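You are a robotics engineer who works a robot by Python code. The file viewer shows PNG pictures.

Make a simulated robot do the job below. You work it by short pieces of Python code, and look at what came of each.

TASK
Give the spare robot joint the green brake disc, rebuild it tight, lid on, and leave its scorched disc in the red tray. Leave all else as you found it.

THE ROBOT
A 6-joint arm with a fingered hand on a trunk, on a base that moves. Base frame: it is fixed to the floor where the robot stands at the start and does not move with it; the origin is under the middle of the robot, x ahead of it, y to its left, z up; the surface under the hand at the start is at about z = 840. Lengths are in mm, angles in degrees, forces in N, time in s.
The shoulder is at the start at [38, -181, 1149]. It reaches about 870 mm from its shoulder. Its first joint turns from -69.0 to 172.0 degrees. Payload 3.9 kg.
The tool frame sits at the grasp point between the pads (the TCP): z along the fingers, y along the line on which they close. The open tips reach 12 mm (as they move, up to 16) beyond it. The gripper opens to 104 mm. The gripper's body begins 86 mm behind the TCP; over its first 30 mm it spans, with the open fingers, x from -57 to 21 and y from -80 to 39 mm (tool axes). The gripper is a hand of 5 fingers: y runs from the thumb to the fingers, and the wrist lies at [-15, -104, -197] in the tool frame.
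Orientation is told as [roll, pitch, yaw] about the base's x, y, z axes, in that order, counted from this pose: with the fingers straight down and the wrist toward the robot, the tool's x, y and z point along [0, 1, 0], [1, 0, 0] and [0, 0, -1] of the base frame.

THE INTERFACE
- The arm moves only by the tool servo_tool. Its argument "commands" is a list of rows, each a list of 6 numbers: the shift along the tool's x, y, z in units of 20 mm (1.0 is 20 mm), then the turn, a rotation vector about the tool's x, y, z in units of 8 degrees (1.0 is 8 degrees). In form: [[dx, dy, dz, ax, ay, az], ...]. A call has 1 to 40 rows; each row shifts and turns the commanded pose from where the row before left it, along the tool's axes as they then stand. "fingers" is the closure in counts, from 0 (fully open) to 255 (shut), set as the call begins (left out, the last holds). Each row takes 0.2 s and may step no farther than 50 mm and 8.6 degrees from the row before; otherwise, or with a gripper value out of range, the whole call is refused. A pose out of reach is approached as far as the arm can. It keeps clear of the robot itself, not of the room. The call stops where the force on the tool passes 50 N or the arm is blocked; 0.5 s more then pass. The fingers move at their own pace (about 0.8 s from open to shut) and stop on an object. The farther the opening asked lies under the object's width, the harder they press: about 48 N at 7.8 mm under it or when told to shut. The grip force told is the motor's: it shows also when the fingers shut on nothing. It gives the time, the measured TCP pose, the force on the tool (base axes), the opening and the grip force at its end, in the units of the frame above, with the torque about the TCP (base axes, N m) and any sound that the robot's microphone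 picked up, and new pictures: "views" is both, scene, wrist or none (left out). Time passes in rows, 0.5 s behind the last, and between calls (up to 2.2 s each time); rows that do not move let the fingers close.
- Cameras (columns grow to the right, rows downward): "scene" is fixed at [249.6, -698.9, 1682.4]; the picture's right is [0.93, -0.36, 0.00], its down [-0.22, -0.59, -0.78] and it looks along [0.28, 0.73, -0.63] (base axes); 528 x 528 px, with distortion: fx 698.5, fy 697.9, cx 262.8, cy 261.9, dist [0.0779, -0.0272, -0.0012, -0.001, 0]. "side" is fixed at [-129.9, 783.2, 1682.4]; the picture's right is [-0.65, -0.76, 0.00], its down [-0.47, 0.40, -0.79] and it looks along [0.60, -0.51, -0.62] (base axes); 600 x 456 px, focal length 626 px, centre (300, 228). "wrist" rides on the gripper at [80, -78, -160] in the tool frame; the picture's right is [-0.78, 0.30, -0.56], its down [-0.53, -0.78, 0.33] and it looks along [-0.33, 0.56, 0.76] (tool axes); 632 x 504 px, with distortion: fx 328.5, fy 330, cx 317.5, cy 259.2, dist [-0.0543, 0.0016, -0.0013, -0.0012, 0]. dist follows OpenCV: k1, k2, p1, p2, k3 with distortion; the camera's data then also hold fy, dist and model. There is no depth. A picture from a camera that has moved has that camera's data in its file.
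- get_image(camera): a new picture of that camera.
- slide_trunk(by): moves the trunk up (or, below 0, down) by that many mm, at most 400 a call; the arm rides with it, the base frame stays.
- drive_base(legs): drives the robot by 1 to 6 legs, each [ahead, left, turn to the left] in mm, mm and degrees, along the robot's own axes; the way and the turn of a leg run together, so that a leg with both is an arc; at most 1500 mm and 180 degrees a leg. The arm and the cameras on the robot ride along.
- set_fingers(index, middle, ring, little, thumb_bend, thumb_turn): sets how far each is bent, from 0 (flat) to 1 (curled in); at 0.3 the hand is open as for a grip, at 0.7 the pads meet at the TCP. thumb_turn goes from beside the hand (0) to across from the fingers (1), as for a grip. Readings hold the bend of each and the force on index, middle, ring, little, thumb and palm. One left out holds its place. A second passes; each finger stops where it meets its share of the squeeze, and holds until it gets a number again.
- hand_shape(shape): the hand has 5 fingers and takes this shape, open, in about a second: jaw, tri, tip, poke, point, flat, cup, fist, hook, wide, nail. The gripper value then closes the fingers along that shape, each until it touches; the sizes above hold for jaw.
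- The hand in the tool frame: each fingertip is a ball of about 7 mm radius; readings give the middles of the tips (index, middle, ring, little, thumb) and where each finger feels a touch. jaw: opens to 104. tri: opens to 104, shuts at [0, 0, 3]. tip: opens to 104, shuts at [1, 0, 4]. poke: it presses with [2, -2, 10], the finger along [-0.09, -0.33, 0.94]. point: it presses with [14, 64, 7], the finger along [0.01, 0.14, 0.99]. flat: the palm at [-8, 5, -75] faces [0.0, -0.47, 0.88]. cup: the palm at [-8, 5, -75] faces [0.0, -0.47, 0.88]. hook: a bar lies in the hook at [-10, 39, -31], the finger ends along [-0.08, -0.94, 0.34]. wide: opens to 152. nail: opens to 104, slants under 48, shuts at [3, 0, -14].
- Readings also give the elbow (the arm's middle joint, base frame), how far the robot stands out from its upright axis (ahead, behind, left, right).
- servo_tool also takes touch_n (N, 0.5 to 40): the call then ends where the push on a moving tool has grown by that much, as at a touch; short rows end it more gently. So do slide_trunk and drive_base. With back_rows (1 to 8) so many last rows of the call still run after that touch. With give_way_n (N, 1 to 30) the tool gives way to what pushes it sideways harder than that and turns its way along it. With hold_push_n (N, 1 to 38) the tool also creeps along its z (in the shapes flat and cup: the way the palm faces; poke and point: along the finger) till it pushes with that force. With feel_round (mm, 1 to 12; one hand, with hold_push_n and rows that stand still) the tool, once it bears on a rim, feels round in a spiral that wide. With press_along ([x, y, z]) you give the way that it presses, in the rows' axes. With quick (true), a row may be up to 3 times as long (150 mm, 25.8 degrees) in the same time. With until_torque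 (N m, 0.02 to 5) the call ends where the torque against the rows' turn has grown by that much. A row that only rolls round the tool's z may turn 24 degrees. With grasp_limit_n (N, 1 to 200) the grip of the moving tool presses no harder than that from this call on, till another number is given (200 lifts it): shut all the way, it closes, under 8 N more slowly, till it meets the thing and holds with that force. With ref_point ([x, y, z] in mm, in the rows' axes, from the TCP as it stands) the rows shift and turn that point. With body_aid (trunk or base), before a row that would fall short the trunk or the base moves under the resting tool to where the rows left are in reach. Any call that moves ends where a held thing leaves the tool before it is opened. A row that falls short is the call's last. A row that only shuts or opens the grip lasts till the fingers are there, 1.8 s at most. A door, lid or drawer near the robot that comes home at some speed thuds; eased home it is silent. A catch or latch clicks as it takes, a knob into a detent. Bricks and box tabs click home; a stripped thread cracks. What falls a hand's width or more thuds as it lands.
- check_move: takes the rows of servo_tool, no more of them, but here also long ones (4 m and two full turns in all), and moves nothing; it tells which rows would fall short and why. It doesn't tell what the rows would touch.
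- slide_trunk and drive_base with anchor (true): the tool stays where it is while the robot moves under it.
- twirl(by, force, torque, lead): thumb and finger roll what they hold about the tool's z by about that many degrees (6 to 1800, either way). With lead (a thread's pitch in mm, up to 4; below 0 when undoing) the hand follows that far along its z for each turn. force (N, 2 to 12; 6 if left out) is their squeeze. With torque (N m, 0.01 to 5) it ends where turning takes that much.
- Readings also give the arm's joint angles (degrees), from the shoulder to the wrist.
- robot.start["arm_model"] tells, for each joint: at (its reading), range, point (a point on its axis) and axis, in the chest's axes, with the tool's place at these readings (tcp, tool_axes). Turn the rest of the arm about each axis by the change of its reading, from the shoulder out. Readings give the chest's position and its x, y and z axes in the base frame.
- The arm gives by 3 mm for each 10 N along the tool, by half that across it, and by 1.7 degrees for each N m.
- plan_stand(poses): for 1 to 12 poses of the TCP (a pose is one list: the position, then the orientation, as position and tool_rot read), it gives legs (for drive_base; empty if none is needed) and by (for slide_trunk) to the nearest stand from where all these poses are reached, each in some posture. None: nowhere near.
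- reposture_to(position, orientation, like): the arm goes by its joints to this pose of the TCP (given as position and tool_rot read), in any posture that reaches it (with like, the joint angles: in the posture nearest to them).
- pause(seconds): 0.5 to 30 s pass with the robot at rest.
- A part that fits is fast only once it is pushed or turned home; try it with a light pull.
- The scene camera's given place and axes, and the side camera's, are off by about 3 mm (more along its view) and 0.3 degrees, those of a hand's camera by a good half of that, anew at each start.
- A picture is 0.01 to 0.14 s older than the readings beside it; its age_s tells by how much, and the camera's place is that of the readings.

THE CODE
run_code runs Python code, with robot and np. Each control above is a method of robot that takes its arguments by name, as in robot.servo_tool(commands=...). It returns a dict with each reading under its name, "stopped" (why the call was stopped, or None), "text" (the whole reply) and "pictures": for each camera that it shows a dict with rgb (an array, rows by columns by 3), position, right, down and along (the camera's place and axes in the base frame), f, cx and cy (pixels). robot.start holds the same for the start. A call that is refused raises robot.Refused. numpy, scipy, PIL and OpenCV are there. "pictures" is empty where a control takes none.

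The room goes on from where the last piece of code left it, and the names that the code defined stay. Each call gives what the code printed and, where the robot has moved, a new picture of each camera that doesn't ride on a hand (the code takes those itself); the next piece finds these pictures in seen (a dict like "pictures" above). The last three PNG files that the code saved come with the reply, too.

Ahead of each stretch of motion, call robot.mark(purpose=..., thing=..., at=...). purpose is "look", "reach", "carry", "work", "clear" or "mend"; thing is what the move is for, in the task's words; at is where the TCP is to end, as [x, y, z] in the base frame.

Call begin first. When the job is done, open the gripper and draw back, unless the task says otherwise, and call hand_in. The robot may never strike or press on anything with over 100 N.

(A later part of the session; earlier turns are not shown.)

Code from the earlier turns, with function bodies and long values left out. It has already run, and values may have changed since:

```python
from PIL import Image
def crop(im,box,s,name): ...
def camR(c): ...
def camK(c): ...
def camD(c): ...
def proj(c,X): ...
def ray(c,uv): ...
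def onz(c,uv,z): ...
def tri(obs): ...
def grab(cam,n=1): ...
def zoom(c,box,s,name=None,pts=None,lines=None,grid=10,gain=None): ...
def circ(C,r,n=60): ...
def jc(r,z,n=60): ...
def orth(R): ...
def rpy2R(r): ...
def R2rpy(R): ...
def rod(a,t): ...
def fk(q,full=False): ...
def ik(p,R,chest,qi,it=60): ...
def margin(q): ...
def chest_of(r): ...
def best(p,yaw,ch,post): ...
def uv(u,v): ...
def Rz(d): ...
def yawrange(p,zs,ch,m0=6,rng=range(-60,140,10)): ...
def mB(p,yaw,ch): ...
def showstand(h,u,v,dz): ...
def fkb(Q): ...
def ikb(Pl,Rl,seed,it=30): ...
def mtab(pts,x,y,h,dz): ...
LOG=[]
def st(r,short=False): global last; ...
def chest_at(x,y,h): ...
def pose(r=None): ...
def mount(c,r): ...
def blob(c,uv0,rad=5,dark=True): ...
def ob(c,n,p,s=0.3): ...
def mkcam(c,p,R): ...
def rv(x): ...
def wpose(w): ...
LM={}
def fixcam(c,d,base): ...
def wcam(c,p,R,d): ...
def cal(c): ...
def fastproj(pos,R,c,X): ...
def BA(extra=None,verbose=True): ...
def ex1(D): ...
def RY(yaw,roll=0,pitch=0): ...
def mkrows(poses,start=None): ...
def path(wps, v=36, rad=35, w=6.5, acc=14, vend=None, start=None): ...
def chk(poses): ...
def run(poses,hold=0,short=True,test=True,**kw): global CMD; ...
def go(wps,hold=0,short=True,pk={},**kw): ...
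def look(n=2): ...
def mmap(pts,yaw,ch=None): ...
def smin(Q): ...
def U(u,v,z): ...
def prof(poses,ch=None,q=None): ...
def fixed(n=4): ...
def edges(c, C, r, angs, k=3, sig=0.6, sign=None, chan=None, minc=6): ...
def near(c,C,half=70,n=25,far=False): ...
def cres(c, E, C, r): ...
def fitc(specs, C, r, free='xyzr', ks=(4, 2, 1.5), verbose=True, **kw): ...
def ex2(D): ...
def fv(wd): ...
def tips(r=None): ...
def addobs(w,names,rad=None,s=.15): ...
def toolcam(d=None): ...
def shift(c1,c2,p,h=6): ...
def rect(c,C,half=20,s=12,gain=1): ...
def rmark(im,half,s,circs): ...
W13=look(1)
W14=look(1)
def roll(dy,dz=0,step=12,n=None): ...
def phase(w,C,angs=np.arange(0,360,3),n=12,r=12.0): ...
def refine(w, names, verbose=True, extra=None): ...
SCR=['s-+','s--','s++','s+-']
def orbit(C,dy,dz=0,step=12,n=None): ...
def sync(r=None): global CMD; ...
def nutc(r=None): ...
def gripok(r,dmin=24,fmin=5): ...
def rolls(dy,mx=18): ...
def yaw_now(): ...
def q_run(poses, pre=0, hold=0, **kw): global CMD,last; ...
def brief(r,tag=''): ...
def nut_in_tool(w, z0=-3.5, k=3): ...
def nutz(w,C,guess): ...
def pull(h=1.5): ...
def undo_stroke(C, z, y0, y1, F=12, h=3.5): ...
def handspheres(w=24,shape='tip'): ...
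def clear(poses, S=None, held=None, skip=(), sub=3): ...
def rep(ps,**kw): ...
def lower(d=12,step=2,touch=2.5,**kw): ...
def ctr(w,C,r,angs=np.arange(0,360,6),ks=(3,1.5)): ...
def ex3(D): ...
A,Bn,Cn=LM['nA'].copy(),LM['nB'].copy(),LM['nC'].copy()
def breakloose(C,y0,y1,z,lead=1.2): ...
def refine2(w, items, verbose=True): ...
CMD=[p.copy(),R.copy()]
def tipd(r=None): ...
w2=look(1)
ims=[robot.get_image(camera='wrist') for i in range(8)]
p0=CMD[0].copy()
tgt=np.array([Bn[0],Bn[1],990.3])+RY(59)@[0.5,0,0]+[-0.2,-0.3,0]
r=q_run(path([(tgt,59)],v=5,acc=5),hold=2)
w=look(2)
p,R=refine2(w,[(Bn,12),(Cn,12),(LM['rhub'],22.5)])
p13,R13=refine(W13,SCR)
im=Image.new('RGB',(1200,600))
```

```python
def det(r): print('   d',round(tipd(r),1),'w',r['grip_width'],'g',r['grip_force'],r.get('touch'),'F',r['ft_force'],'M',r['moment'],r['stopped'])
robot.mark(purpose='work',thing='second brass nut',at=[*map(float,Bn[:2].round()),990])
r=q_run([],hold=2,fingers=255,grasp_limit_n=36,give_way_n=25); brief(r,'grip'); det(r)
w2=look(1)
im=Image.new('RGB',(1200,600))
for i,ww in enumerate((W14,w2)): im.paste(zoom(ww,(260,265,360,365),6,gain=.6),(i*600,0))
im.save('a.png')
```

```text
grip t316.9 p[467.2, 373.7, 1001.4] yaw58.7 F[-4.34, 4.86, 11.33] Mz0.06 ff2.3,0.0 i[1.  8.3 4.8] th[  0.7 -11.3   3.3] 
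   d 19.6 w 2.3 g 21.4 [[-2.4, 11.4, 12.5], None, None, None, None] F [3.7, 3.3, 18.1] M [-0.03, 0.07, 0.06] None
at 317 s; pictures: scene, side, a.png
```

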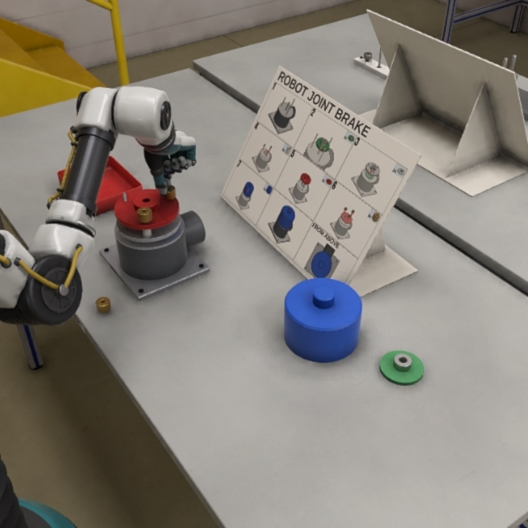

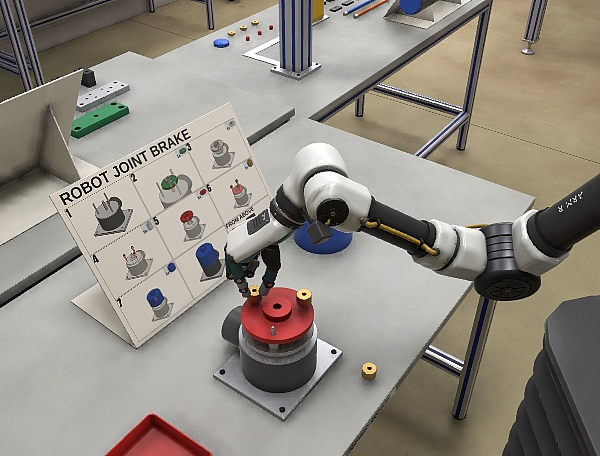

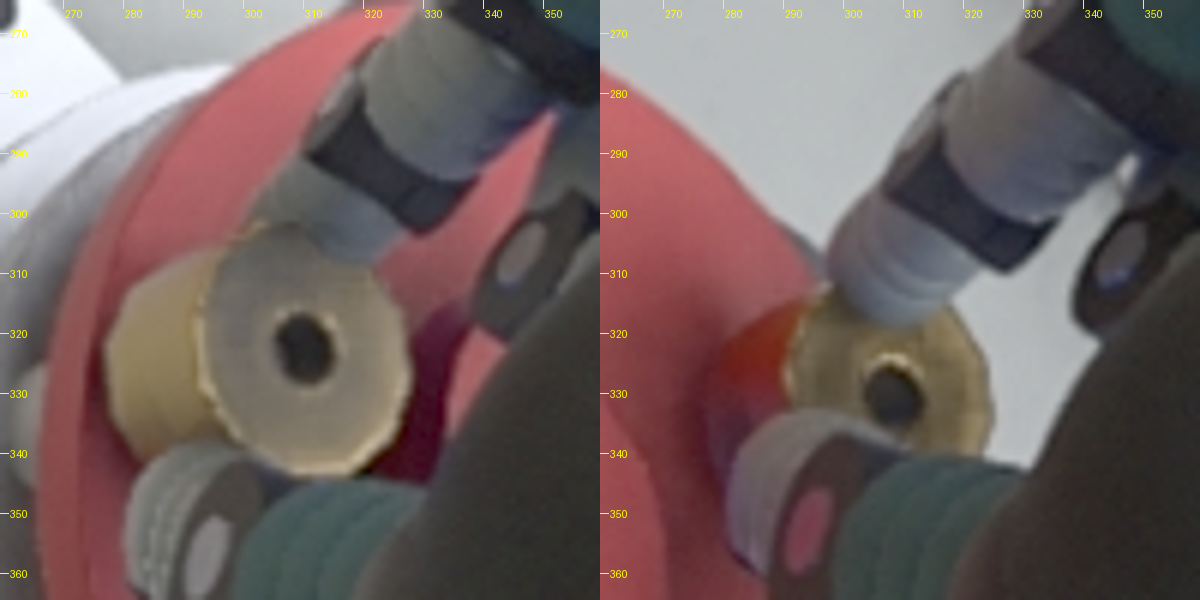

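```python
robot.mark(purpose='mend',thing='second brass nut',at=[*map(float,Bn[:2].round()),990])
p0=CMD[0].copy()
r=q_run([(p0+[0,0,9],CMD[1]),(p0+[0,0,12],CMD[1])],hold=2,fingers=fv(40),grasp_limit_n=12); brief(r,'open')
w=look(1); p,R=refine2(w,[(Bn,12),(Cn,12),(LM['rhub'],22.5)]); print('cmd',CMD[0]); CMD=[p.copy(),R.copy()]
tgt=np.array([Bn[0],Bn[1],990.0])+RY(89)@[0,-3,0]
r=q_run(path([(tgt,89)],v=6,acc=6,w=8),hold=1); brief(r,'down')
w=look(1); p,R=refine2(w,[(Bn,12),(Cn,12),(LM['rhub'],22.5)]); print('nut in tool',R.T@(Bn-p),phase(w,Bn))
r=q_run([(CMD[0]+CMD[1]@[0,-3.5*(i+1),0],CMD[1]) for i in range(2)],hold=3); brief(r,'touch'); det(r)
w2=look(1); p,R=refine2(w2,[(Bn,12),(Cn,12),(LM['rhub'],22.5)]); print('nut in tool',R.T@(Bn-p))
im=Image.new('RGB',(1200,600))
for i,ww in enumerate((w,w2)): im.paste(zoom(ww,(260,255,360,355),6,gain=.6),(i*600,0))
im.save('a.png')
```

```text
open t318.1 p[468.1, 371.1, 1000.7] yaw58.7 F[0.14, 0.33, 0.36] Mz0.03 ff0.0,0.0 i[ 0.1 27.3  4.4] th[  0.4 -28.2   3. ] 
  refine n 3 d [ 0.22  0.17 -0.3   0.   -0.   -0.01] res 0.6278156615849184 pose [ 467.46  370.91 1000.5 ] [ 0.28  0.16 58.67]
cmd [ 467.88  370.99 1002.3 ]
down t319.5 p[468.5, 369.4, 990.3] yaw89.3 F[-1.1, 0.2, 0.6] Mz0.02 ff0.0,0.0 i[ 0.1 27.3  4.4] th[  0.4 -28.2   3. ] 
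  refine n 2 d [-0.    0.14  0.06  0.    0.   -0.01] res 0.8612486198983659 pose [468.74 368.69 990.24] [ 0.19  0.05 89.23]
nut in tool [ 0.27  2.33 -3.08] (np.float64(13.0), np.float64(0.13), np.int64(118))
touch t320.9 p[468.9, 361.3, 991.4] yaw89.0 F[0.53, 0.51, 0.22] Mz-0.04 ff0.0,0.0 i[-0.7 28.5  3.7] th[  0.4 -28.2   3. ] 
   d 56.7 w 42.0 g 0.1 None F [1.4, 0.1, -0.2] M [0.03, 0.01, -0.04] None
  refine n 2 d [-0.15  0.73  0.23  0.    0.   -0.01] res 0.7910192586786837 pose [468.65 361.73 991.05] [ 0.29  0.12 89.03]
nut in tool [ 0.31  9.29 -2.28]
at 321 s; pictures: scene, side, a.png
```

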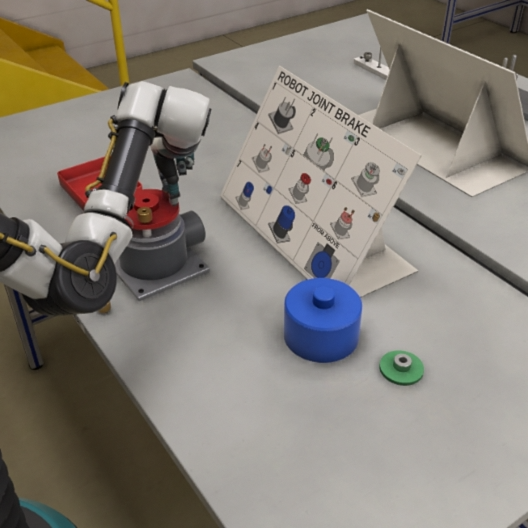

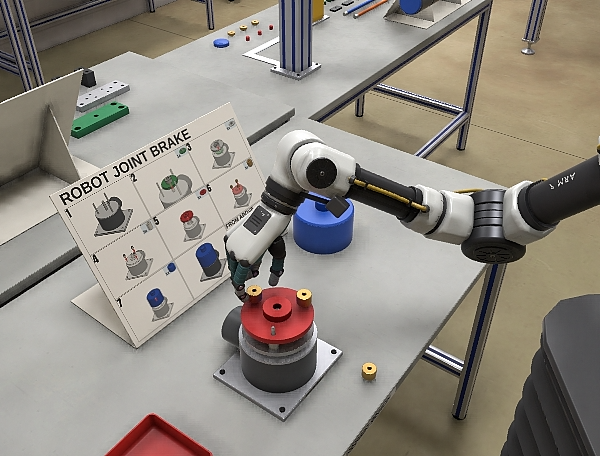

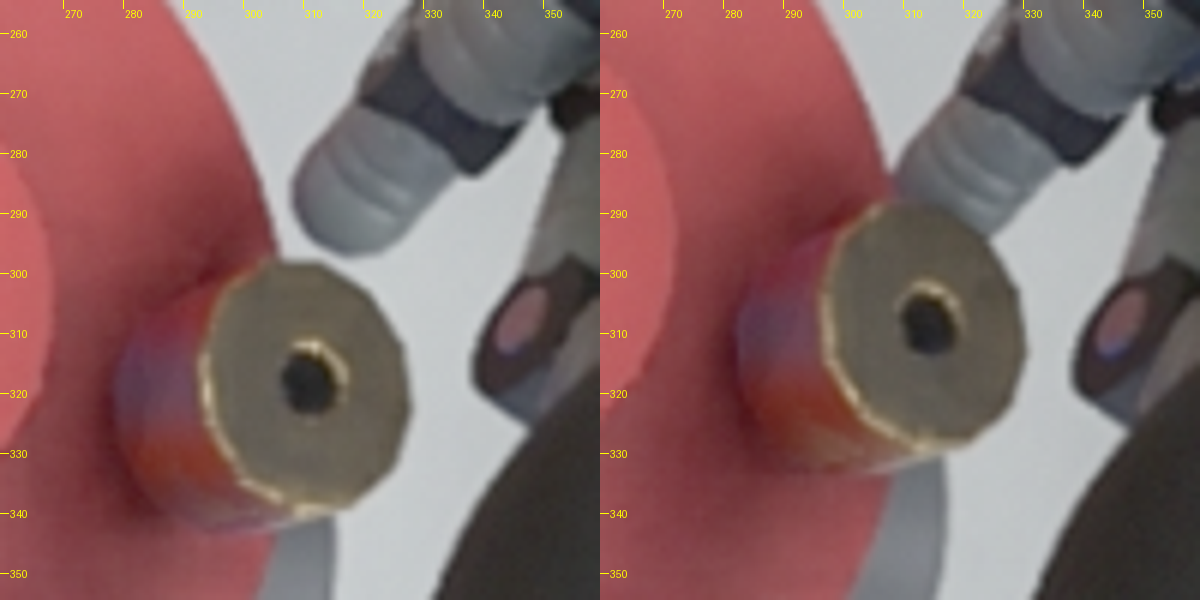

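```python
r=q_run([(CMD[0]+CMD[1]@[0,-3*(i+1),0],CMD[1]) for i in range(2)],hold=3); brief(r,'touch'); det(r)
w3=look(1); p,R=refine2(w3,[(Bn,12),(Cn,12),(LM['rhub'],22.5)]); print('nut in tool',R.T@(Bn-p),'cmd',CMD[0],phase(w3,Bn))
im=Image.new('RGB',(1200,600))
for i,ww in enumerate((w2,w3)): im.paste(zoom(ww,(265,250,365,350),6,gain=.6),(i*600,0))
im.save('a.png')
```

```text
touch t322.0 p[469.6, 356.5, 991.3] yaw89.1 F[2.49, 2.34, 2.72] Mz-0.14 ff0.0,0.0 i[ 0.2 30.1  4.3] th[  0.1 -28.9   2.5] 
   d 59.0 w 44.5 g 0.1 None F [3.2, 3.1, 2.6] M [0.17, -0.03, -0.14] None
  refine n 3 d [-0.19  0.99  0.56  0.    0.   -0.  ] res 0.7375691689834899 pose [469.36 356.97 991.64] [ 0.11 -0.08 89.03]
nut in tool [ 1.1  14.04 -1.66] cmd [468.23 355.03 990.  ] (np.float64(12.0), np.float64(0.14), np.int64(105))
at 322 s; pictures: scene, side, a.png
```

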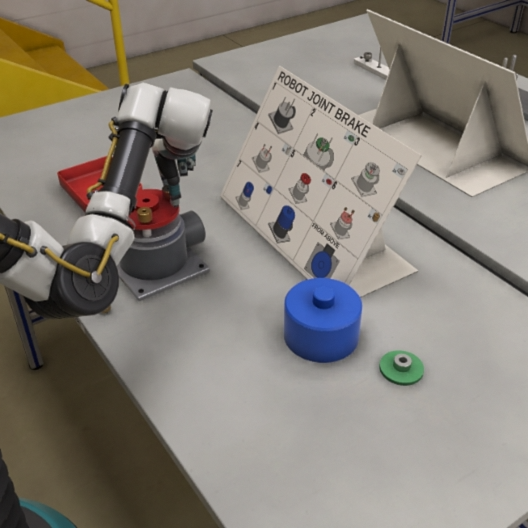

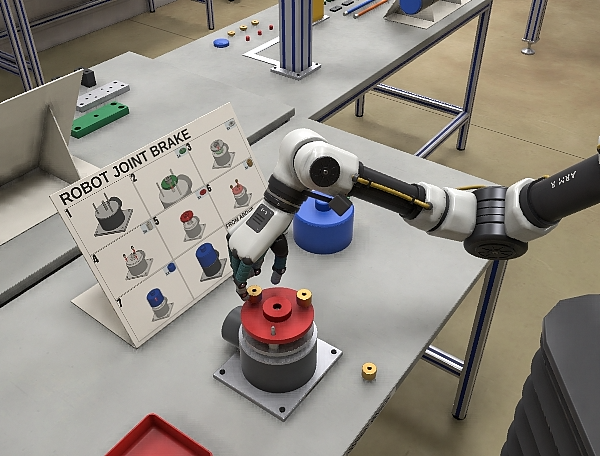

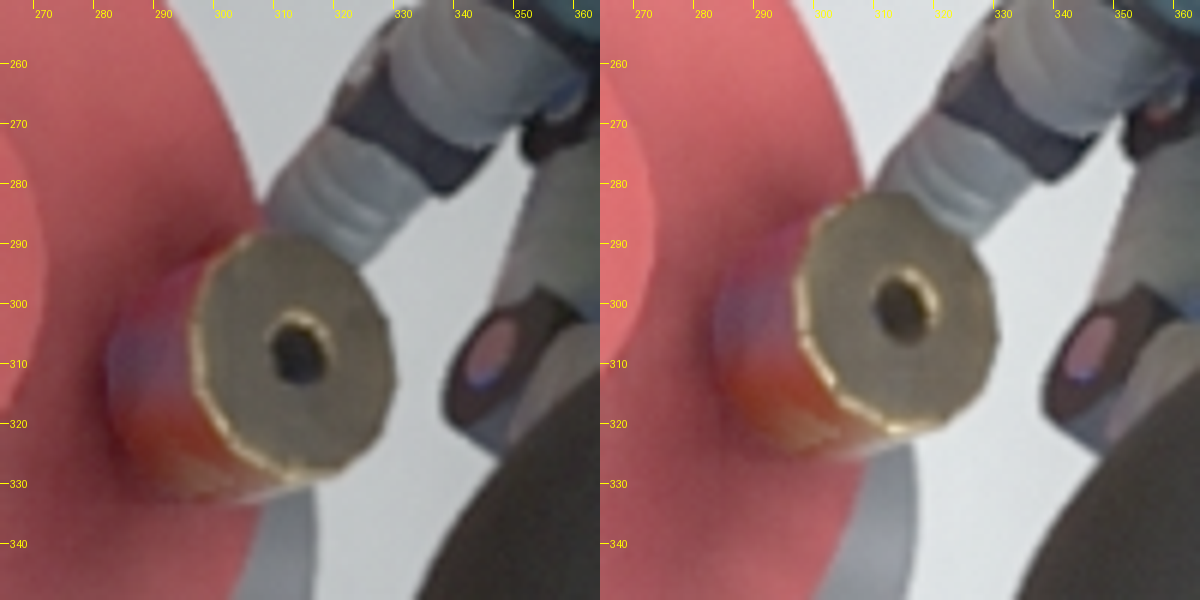

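```python
ws=[]
for i in range(6):
    r=robot.pause(seconds=0.5+0.03*i); last=r; LOG.append({k:v for k,v in r.items() if k!='pictures'})
    print(r['clock'],r['position'],'F',r['ft_force'],r.get('mean force'),'M',r['moment'],r['finger forces'],r['fingertips'][0],r.get('touch'))
    ws.append(look(1)); print('    ',phase(ws[-1],Bn))
im=Image.new('RGB',(1200,800))
for i,ww in enumerate(ws): im.paste(zoom(ww,(275,262,355,342),5,gain=.6),((i%3)*400,(i//3)*400))
im.save('a.png')
```

```text
322.5 [469.5, 356.5, 991.3] F [3.0, 2.4, 1.2] [2.54, 2.51, 2.0] M [0.07, 0.04, -0.04] [0.2, 0.0, 0.1, 0.1, 0.0, 0.0] [-0.8, 30.3, 3.4] None
     (np.float64(13.3), np.float64(0.11), np.int64(103))
323.0 [469.5, 356.5, 991.3] F [2.0, 2.1, 3.0] [2.39, 2.53, 2.69] M [0.18, -0.08, -0.11] [0.1, 0.1, 0.0, 0.1, 0.0, 0.0] [-0.8, 30.3, 3.4] None
     (np.float64(13.0), np.float64(0.12), np.int64(99))
323.6 [469.5, 356.5, 991.3] F [2.7, 3.4, 2.8] [2.75, 2.74, 2.6] M [0.19, -0.08, -0.16] [0.0, 0.1, 0.0, 0.1, 0.1, 0.0] [-0.8, 30.3, 3.4] None
     (np.float64(12.8), np.float64(0.14), np.int64(101))
324.2 [469.5, 356.5, 991.3] F [3.6, 2.7, 3.4] [2.51, 2.45, 2.73] M [0.19, -0.04, -0.1] [0.0, 0.0, 0.1, 0.0, 0.0, 0.0] [-0.8, 30.3, 3.4] None
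     (np.float64(11.8), np.float64(0.11), np.int64(102))
324.8 [469.5, 356.5, 991.3] F [2.9, 2.0, 2.6] [2.56, 2.72, 2.94] M [0.18, -0.09, -0.12] [0.1, 0.1, 0.0, 0.0, 0.0, 0.1] [-0.8, 30.3, 3.4] None
     (np.float64(12.0), np.float64(0.13), np.int64(102))
325.5 [469.5, 356.5, 991.3] F [3.4, 3.1, 3.6] [2.81, 2.71, 2.36] M [0.2, -0.05, -0.12] [0.0, 0.0, 0.1, 0.0, 0.0, 0.0] [-0.8, 30.3, 3.4] None
     (np.float64(11.8), np.float64(0.1), np.int64(102))
at 326 s; pictures: scene, side, a.png
```

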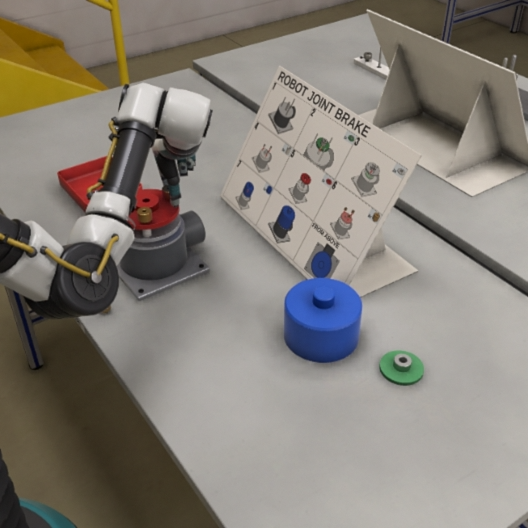

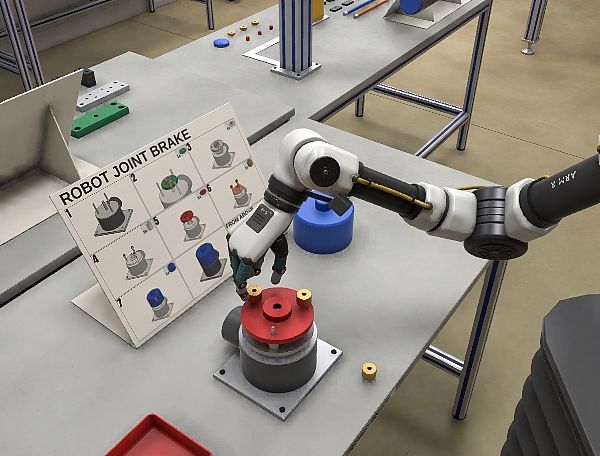

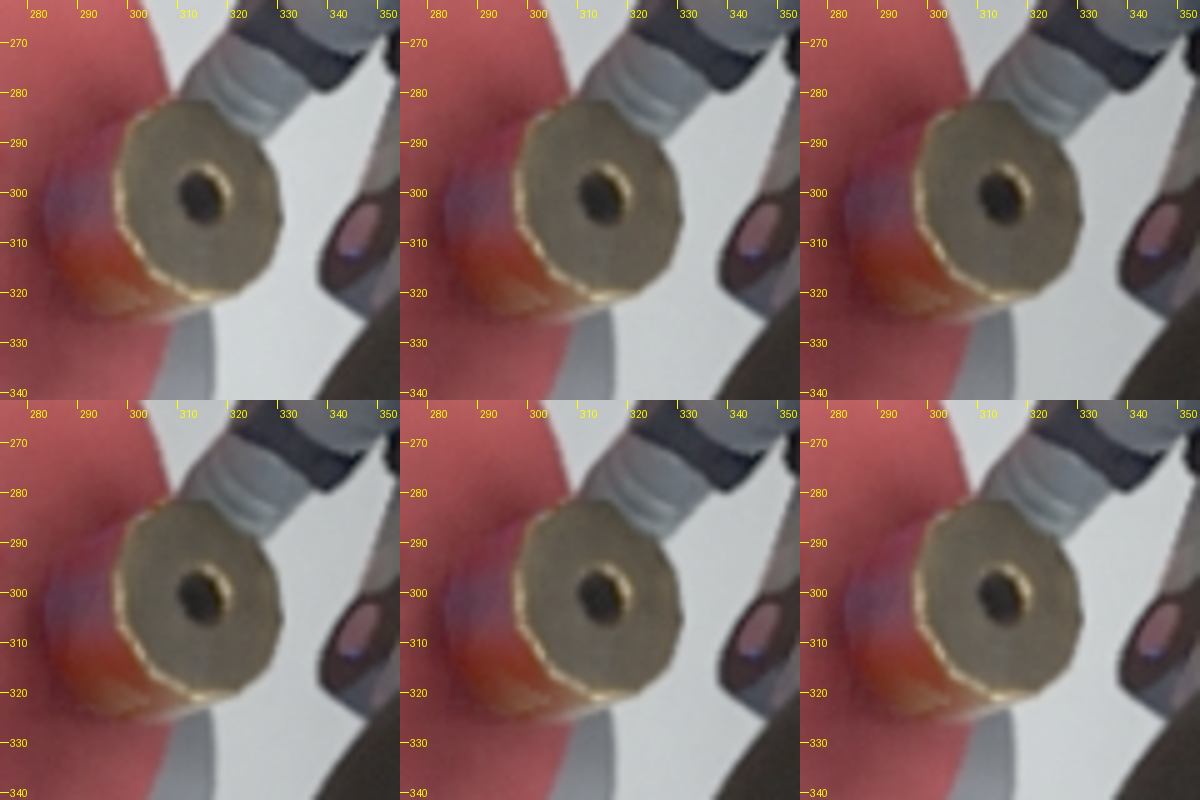

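```python
r=q_run([(CMD[0]+CMD[1]@[2.5*(i+1),0,0],CMD[1]) for i in range(2)],hold=4); brief(r,'drag'); det(r)
w4=look(1); p,R=refine2(w4,[(Bn,12),(Cn,12),(LM['rhub'],22.5)]); print('nut in tool',R.T@(Bn-p),'cmd',CMD[0],phase(w4,Bn))
im=Image.new('RGB',(1200,600))
for i,ww in enumerate((w3,w4)): im.paste(zoom(ww,(265,250,365,350),6,gain=.6),(i*600,0))
im.save('a.png')
```

```text
drag t326.8 p[469.3, 355.8, 993.1] yaw88.6 F[8.96, 1.83, 3.57] Mz-0.34 ff0.0,0.0 i[-1.2 30.9  4.2] th[  0.1 -28.9   2.5] 
   d 59.8 w 44.6 g 0.0 None F [11.2, 2.3, 4.1] M [0.2, -0.22, -0.34] None
  refine n 3 d [-0.93  0.74  0.18  0.    0.   -0.01] res 0.7475558747470197 pose [468.03 355.83 993.22] [-0.2  -0.16 88.6 ]
nut in tool [-0.11 15.21 -0.05] cmd [463.23 355.12 990.  ] (np.float64(17.7), np.float64(0.06), np.int64(102))
at 327 s; pictures: scene, side, a.png
```

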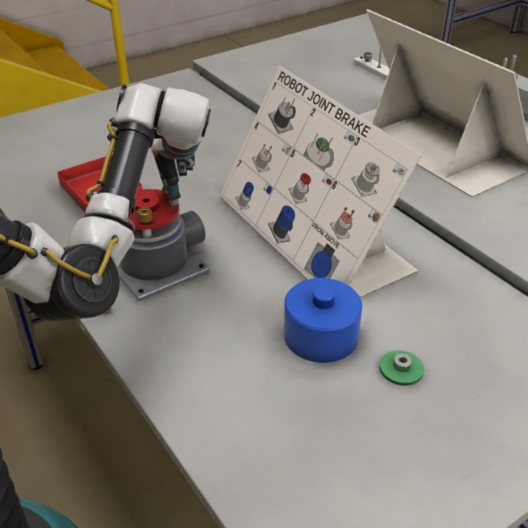

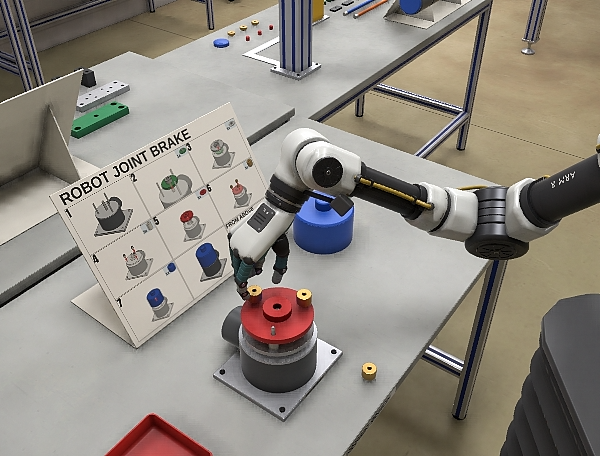

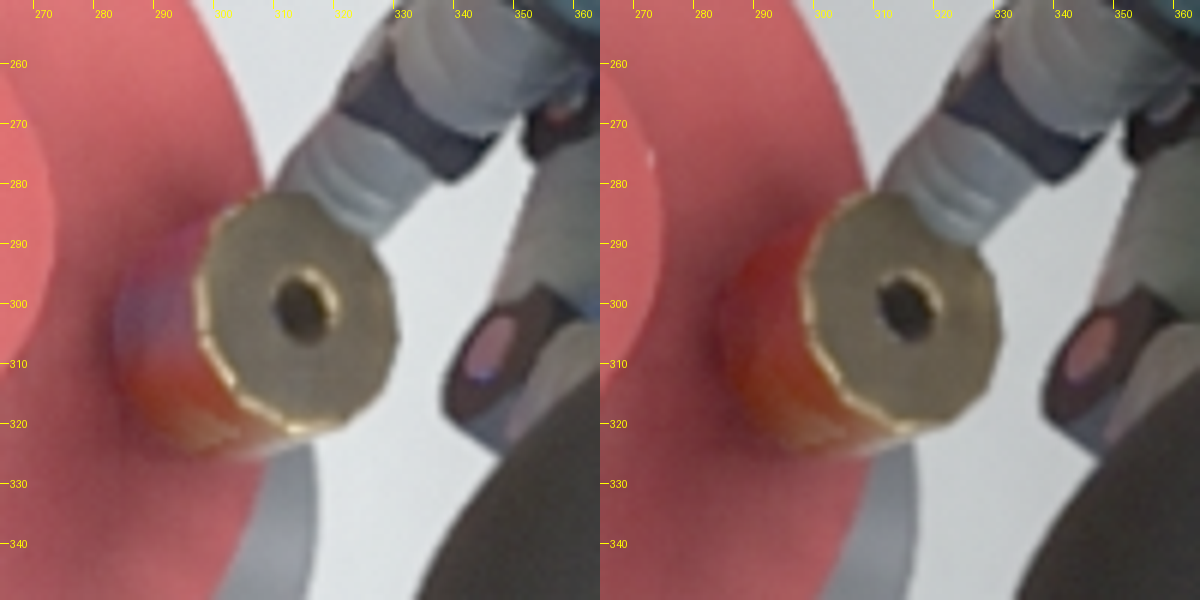

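```python
def nut_torque(r,C):
    d=(np.array(C)-np.array(r['position']))/1000; F=np.array(r['ft_force']); return r['moment'][2]-(d[0]*F[1]-d[1]*F[0])
robot.mark(purpose='work',thing='second brass nut',at=[*map(float,Bn[:2].round()),990])
ps=orbit(Bn,14,dz=-4,n=3); ps=[(p+R@[1.3*(i+1),0,0],R) for i,(p,R) in enumerate(ps)]
r=q_run(ps,hold=2); brief(r,'drag'); det(r); print('torque',nut_torque(r,Bn))
w5=look(1); p,R=refine2(w5,[(Bn,12),(Cn,12),(LM['rhub'],22.5)]); print('nut in tool',R.T@(Bn-p),'cmd',CMD[0],phase(w5,Bn))
im=Image.new('RGB',(1200,600))
for i,ww in enumerate((w4,w5)): im.paste(rect(cal(ww),Bn,20,15,.6),(i*600,0))
im.save('a.png')
```

```text
drag t328.8 p[470.8, 355.3, 991.6] yaw102.1 F[18.42, 4.21, 3.82] Mz-0.56 ff0.1,0.0 i[-1.2 30.9  4.2] th[  0.1 -28.9   2.5] 
   d 59.8 w 44.8 g 0.0 None F [16.6, 4.7, 4.6] M [0.3, -0.2, -0.56] None
torque -0.2880896046006448
  refine n 3 d [ 1.38  0.5   0.35 -0.    0.01 -0.03] res 1.4727656369880802 pose [469.62 355.57 990.88] [ -0.19  -0.35 102.25]
nut in tool [-2.2  15.36 -2.33] cmd [463.43 353.44 986.  ] (np.float64(20.1), np.float64(0.14), np.int64(110))
at 329 s; pictures: scene, side, a.png
```

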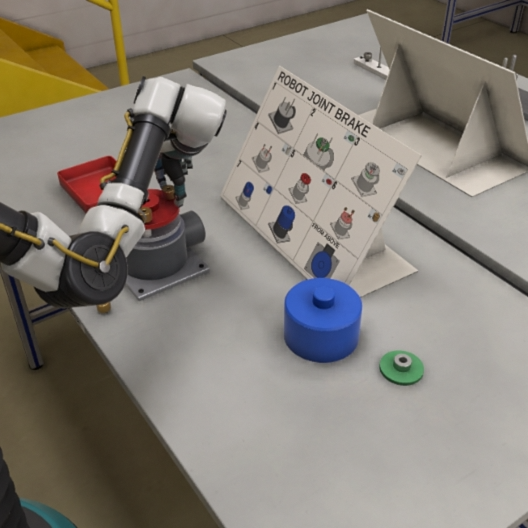

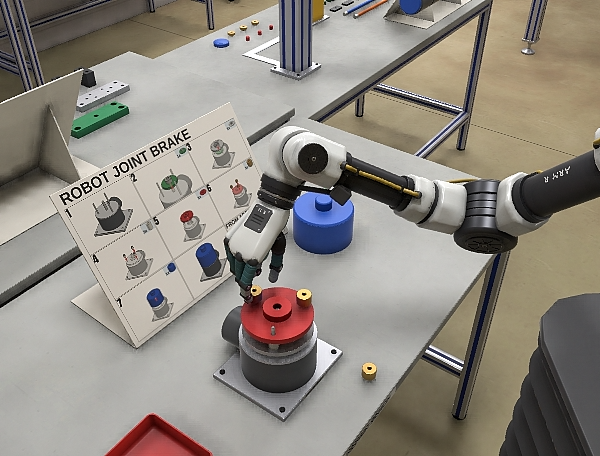

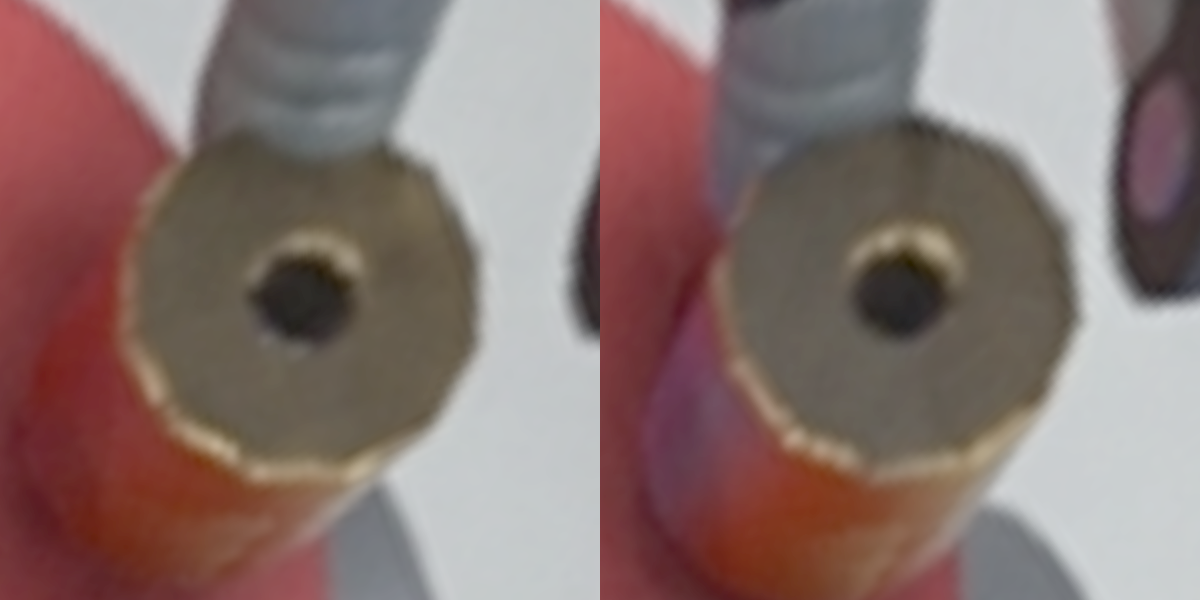

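```python
r=q_run(orbit(Bn,22,dz=0,n=4),hold=2); brief(r,'drag'); det(r); print('torque',nut_torque(r,Bn))
w6=look(1); p,R=refine2(w6,[(Bn,12),(Cn,12),(LM['rhub'],22.5)]); print('nut in tool',R.T@(Bn-p),'cmd',CMD[0],phase(w6,Bn))
im=Image.new('RGB',(1200,600))
for i,ww in enumerate((w5,w6)): im.paste(rect(cal(ww),Bn,20,15,.6),(i*600,0))
im.save('a.png')
```

```text
drag t330.4 p[469.1, 351.4, 987.8] yaw125.4 F[-3.28, 0.24, 2.92] Mz0.14 ff0.0,0.1 i[ 0.2 27.9  3.9] th[  0.1 -28.9   2.5] 
   d 56.8 w 42.2 g 0.2 None F [-5.0, -1.4, 4.4] M [0.1, 0.15, 0.14] None
torque 0.04101520712790581
  refine n 3 d [-0.27  1.13  0.3  -0.    0.01 -0.01] res 0.7512287795878235 pose [468.75 352.49 988.58] [ -0.33  -0.21 125.39]
nut in tool [-10.56  15.27  -4.63] cmd [470.39 352.82 986.  ] (np.float64(22.6), np.float64(0.05), np.int64(87))
at 330 s; pictures: scene, side, a.png
```

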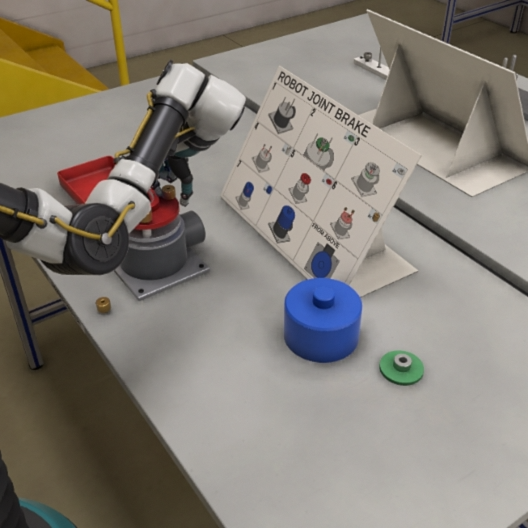

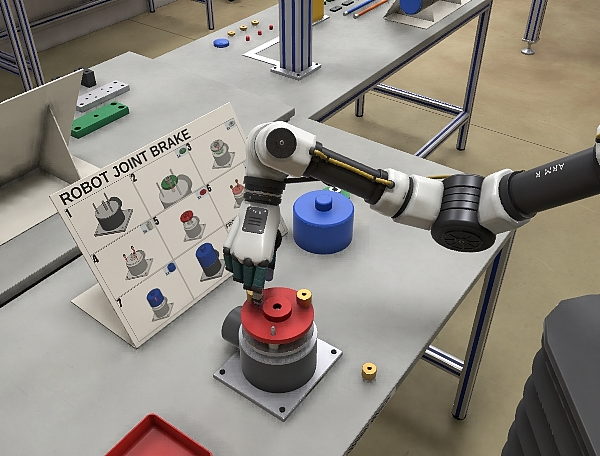

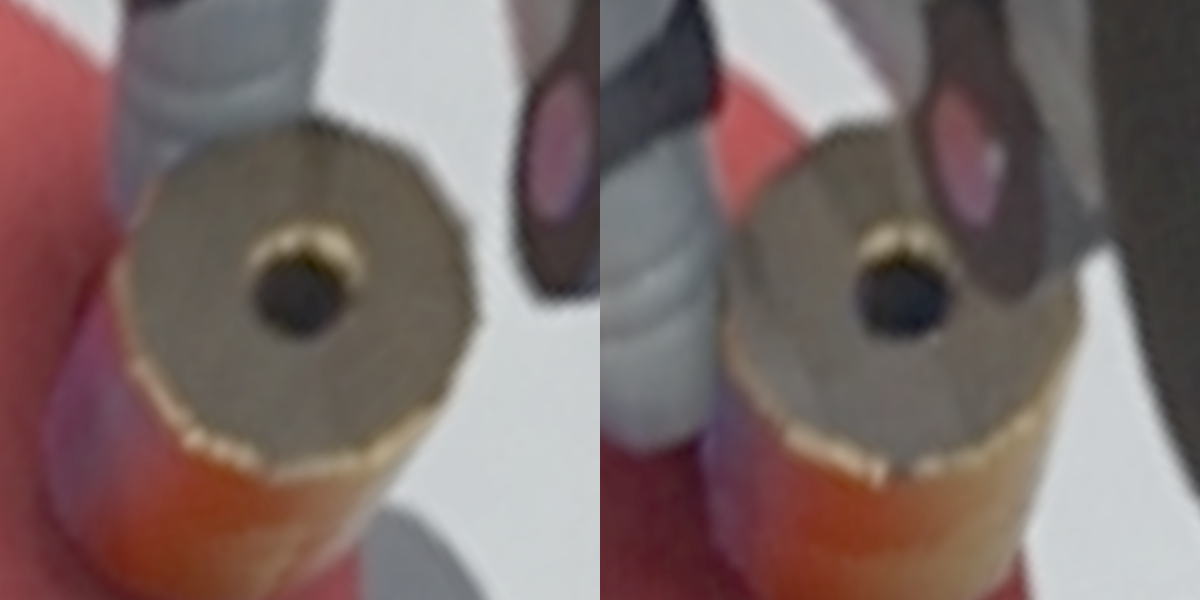

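```python
p,R=CMD
w1=(p+R@[0,8,0]+[0,0,1],R)
ps=[(p+R@[0,4,0],R),w1]+path([(np.array([Bn[0],Bn[1],988.3]),100),(np.array([Bn[0],Bn[1],988.6]),64)],v=12,acc=7,w=8,rad=3,start=w1)
for pp,RR in ps: print((RR.T@(Bn-pp)).round(1),round(R2rpy(RR)[2]),end='; ')
print(clear(ps,S=handspheres(42)))
```

```text
[-8.9 12.  -7.3] 125; [-8.9  8.  -6.3] 125; [-7.4  7.4 -6.2] 122; [-4.1  5.4 -5.7] 114; [-1.5  2.6 -5.3] 106; [-0.5  1.2 -5.1] 98; [-0.1  0.6 -5. ] 91; [-0.   0.3 -4.9] 83; [ 0.   0.1 -4.8] 75; [ 0.   0.  -4.7] 67; [ 0.   0.  -4.7] 64; [(-4.2, 'nB', [470.0, 354.0, 986.0]), (1.5, 'stack', [470.0, 354.0, 986.0]), (3.7, 'hub', [467.0, 357.0, 986.0]), (23.1, 'nC', [469.0, 371.0, 989.0])]
at 330 s; pictures: none, as the robot has not moved
```

```python
robot.mark(purpose='work',thing='second brass nut',at=[*map(float,Bn[:2].round()),988])
r=q_run(ps,hold=1); brief(r,'back')
w7=look(2); p,R=refine2(w7,[(Bn,12),(Cn,12),(LM['rhub'],22.5)]); print('nut in tool',R.T@(Bn-p),'cmd',CMD[0],phase(w7,Bn))
if np.linalg.norm(r['ft_force'])<3 and np.abs((R.T@(Bn-p))[:2]).max()<2:
    r=q_run([],hold=2,fingers=fv(18),grasp_limit_n=3); brief(r,'light'); det(r)
w8=look(1)
im=Image.new('RGB',(1200,600))
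for i,ww in enumerate((w7,w8)): im.paste(zoom(ww,(260,265,360,365),6,gain=.6),(i*600,0))
im.save('a.png')
```

```text
back t333.0 p[469.5, 370.2, 989.6] yaw64.1 F[-0.3, 0.6, -0.2] Mz0.03 ff0.0,0.0 i[ 0.  26.9  4.5] th[  0.1 -28.9   2.5] 
  refine n 3 d [-0.01  0.82  0.03 -0.    0.01  0.01] res 0.7177535358483413 pose [468.76 371.18 989.59] [ 0.04 -0.2  64.1 ]
nut in tool [ 0.17 -0.23 -3.73] cmd [468.51 371.03 988.6 ] (np.float64(21.3), np.float64(0.11), np.int64(120))
light t334.3 p[472.6, 369.6, 995.4] yaw63.9 F[4.14, -0.91, 2.67] Mz-0.01 ff0.2,0.2 i[ 0.7 15.4  3.7] th[ -0.6 -16.9   3.5] 
   d 32.3 w 18.8 g 3.6 None F [7.7, -2.6, 5.7] M [0.03, 0.22, -0.01] None
at 334 s; pictures: scene, side, a.png
```

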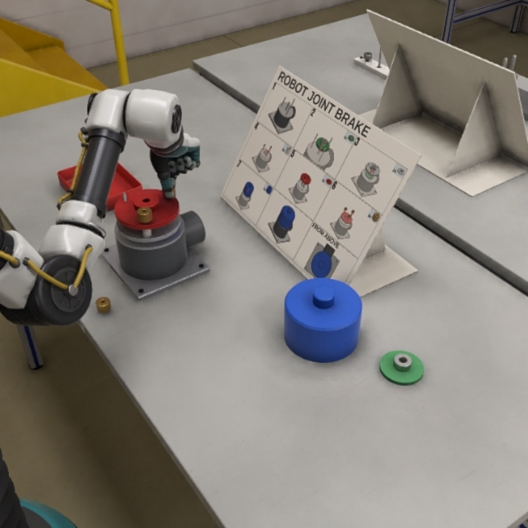

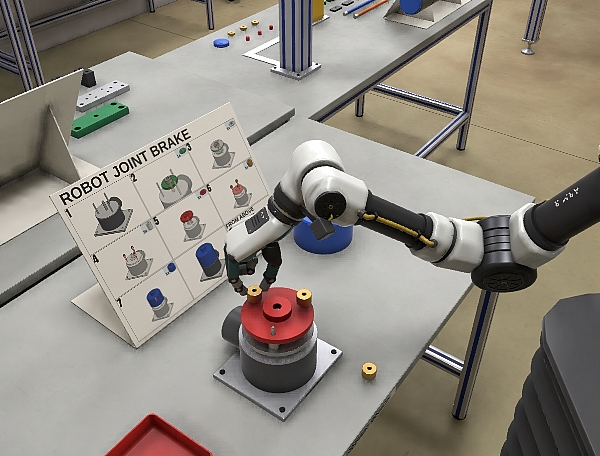

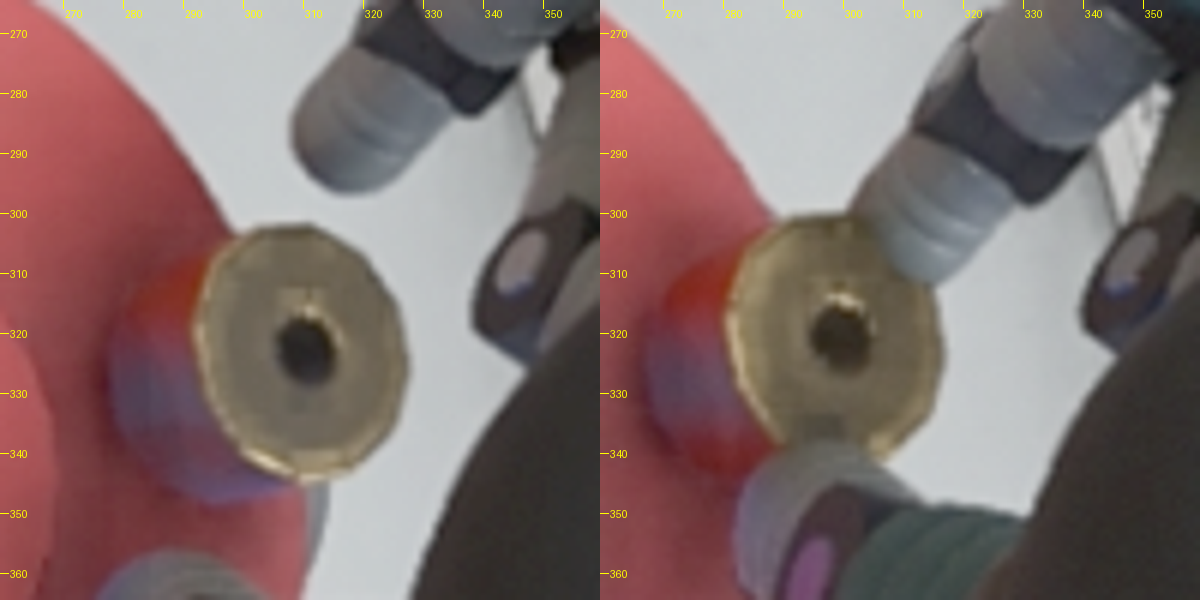

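```python
ps=orbit(Bn,30,dz=-3,n=5)
r=q_run(ps,hold=1); brief(r,'turn'); det(r); print('torque',nut_torque(r,Bn))
w9=look(1); p,R=refine2(w9,[(Bn,12),(Cn,12),(LM['rhub'],22.5)]); print('nut in tool',R.T@(Bn-p),'cmd',CMD[0],phase(w8,Bn),phase(w9,Bn))
im=Image.new('RGB',(1200,600))
for i,ww in enumerate((w8,w9)): im.paste(rect(cal(ww),Bn,20,15,.6),(i*600,0))
im.save('a.png')
```

```text
turn t336.1 p[470.8, 373.3, 989.5] yaw93.9 F[1.3, 1.4, 5.0] Mz-0.03 ff0.2,0.2 i[ 0.7 15.4  3.7] th[  0.2 -17.5   2.8] 
   d 32.9 w 21.0 g 2.9 None F [1.3, 1.4, 5.0] M [-0.05, 0.0, -0.03] None
torque -0.02973866819350295
  refine n 2 d [-0.66  0.14  0.07  0.    0.   -0.01] res 1.0809873812508743 pose [469.24 372.71 989.58] [-0.26 -0.33 93.91]
nut in tool [ 0.83 -1.61 -3.76] cmd [468.51 371.03 985.6 ] (np.float64(20.1), np.float64(0.14), np.int64(98)) (np.float64(25.8), np.float64(0.14), np.int64(107))
at 336 s; pictures: scene, side, a.png
```

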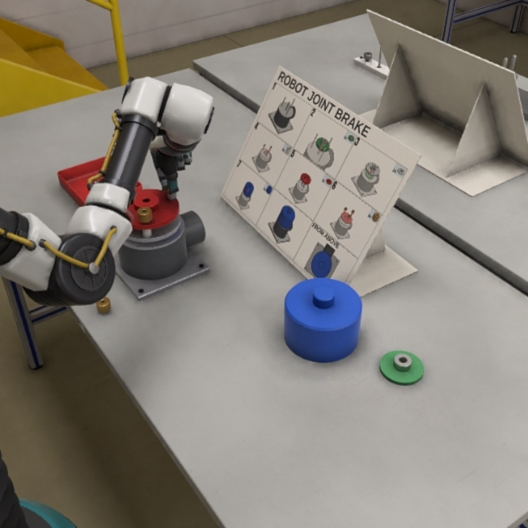

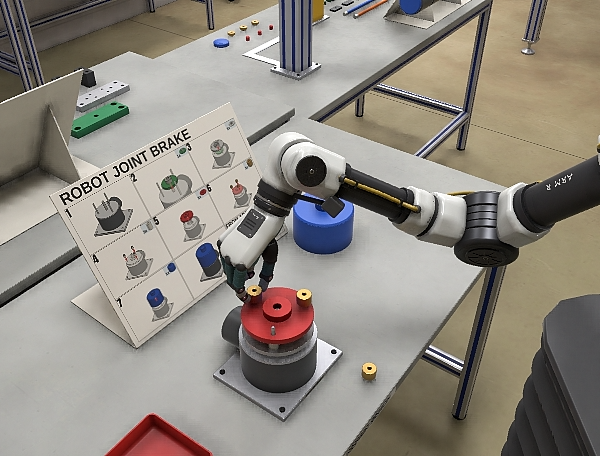

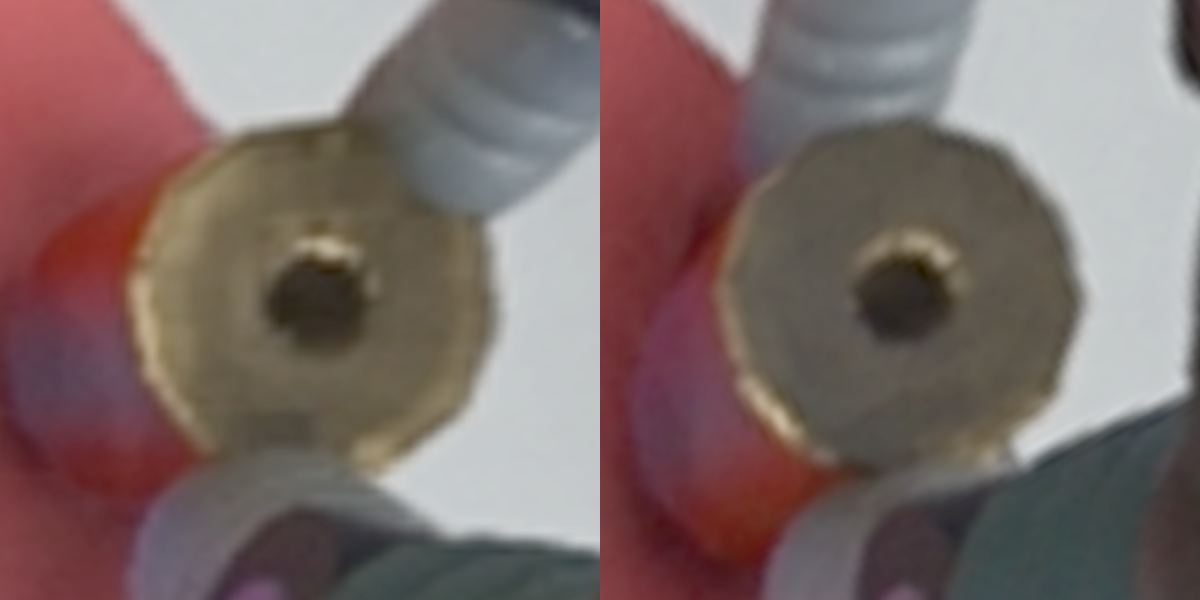

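```python
ps=orbit(Bn,40,dz=2,n=5)
r=q_run(ps,hold=1); brief(r,'turn'); det(r); print('torque',nut_torque(r,Bn))
w10=look(1); p,R=refine2(w10,[(Bn,12),(Cn,12),(LM['rhub'],22.5)]); print('nut in tool',R.T@(Bn-p),'cmd',CMD[0],phase(w9,Bn),phase(w10,Bn))
im=Image.new('RGB',(1200,600))
for i,ww in enumerate((w9,w10)): im.paste(rect(cal(ww),Bn,20,15,.6),(i*600,0))
im.save('a.png')
```

```text
turn t337.8 p[468.3, 372.7, 987.7] yaw134.2 F[-0.4, 1.3, 0.9] Mz-0.02 ff3.3,1.9 i[-0.7 13.9  4.5] th[  0.1 -17.5   2.7] 
   d 31.4 w 15.5 g 1.6 [[1.0, 12.0, 3.4], None, None, None, [-1.5, -13.1, 3.1]] F [-0.4, 1.3, 0.9] M [0.02, 0.04, -0.02] None
torque -0.01960018946106997
  refine n 3 d [-0.65 -0.01  0.33 -0.    0.01 -0.02] res 0.9138851635511206 pose [467.71 371.7  987.98] [ -0.16  -0.35 134.14]
nut in tool [-0.12 -1.   -5.35] cmd [468.51 371.03 987.6 ] (np.float64(25.8), np.float64(0.14), np.int64(107)) (np.float64(20.8), np.float64(0.21), np.int64(108))
at 338 s; pictures: scene, side, a.png
```

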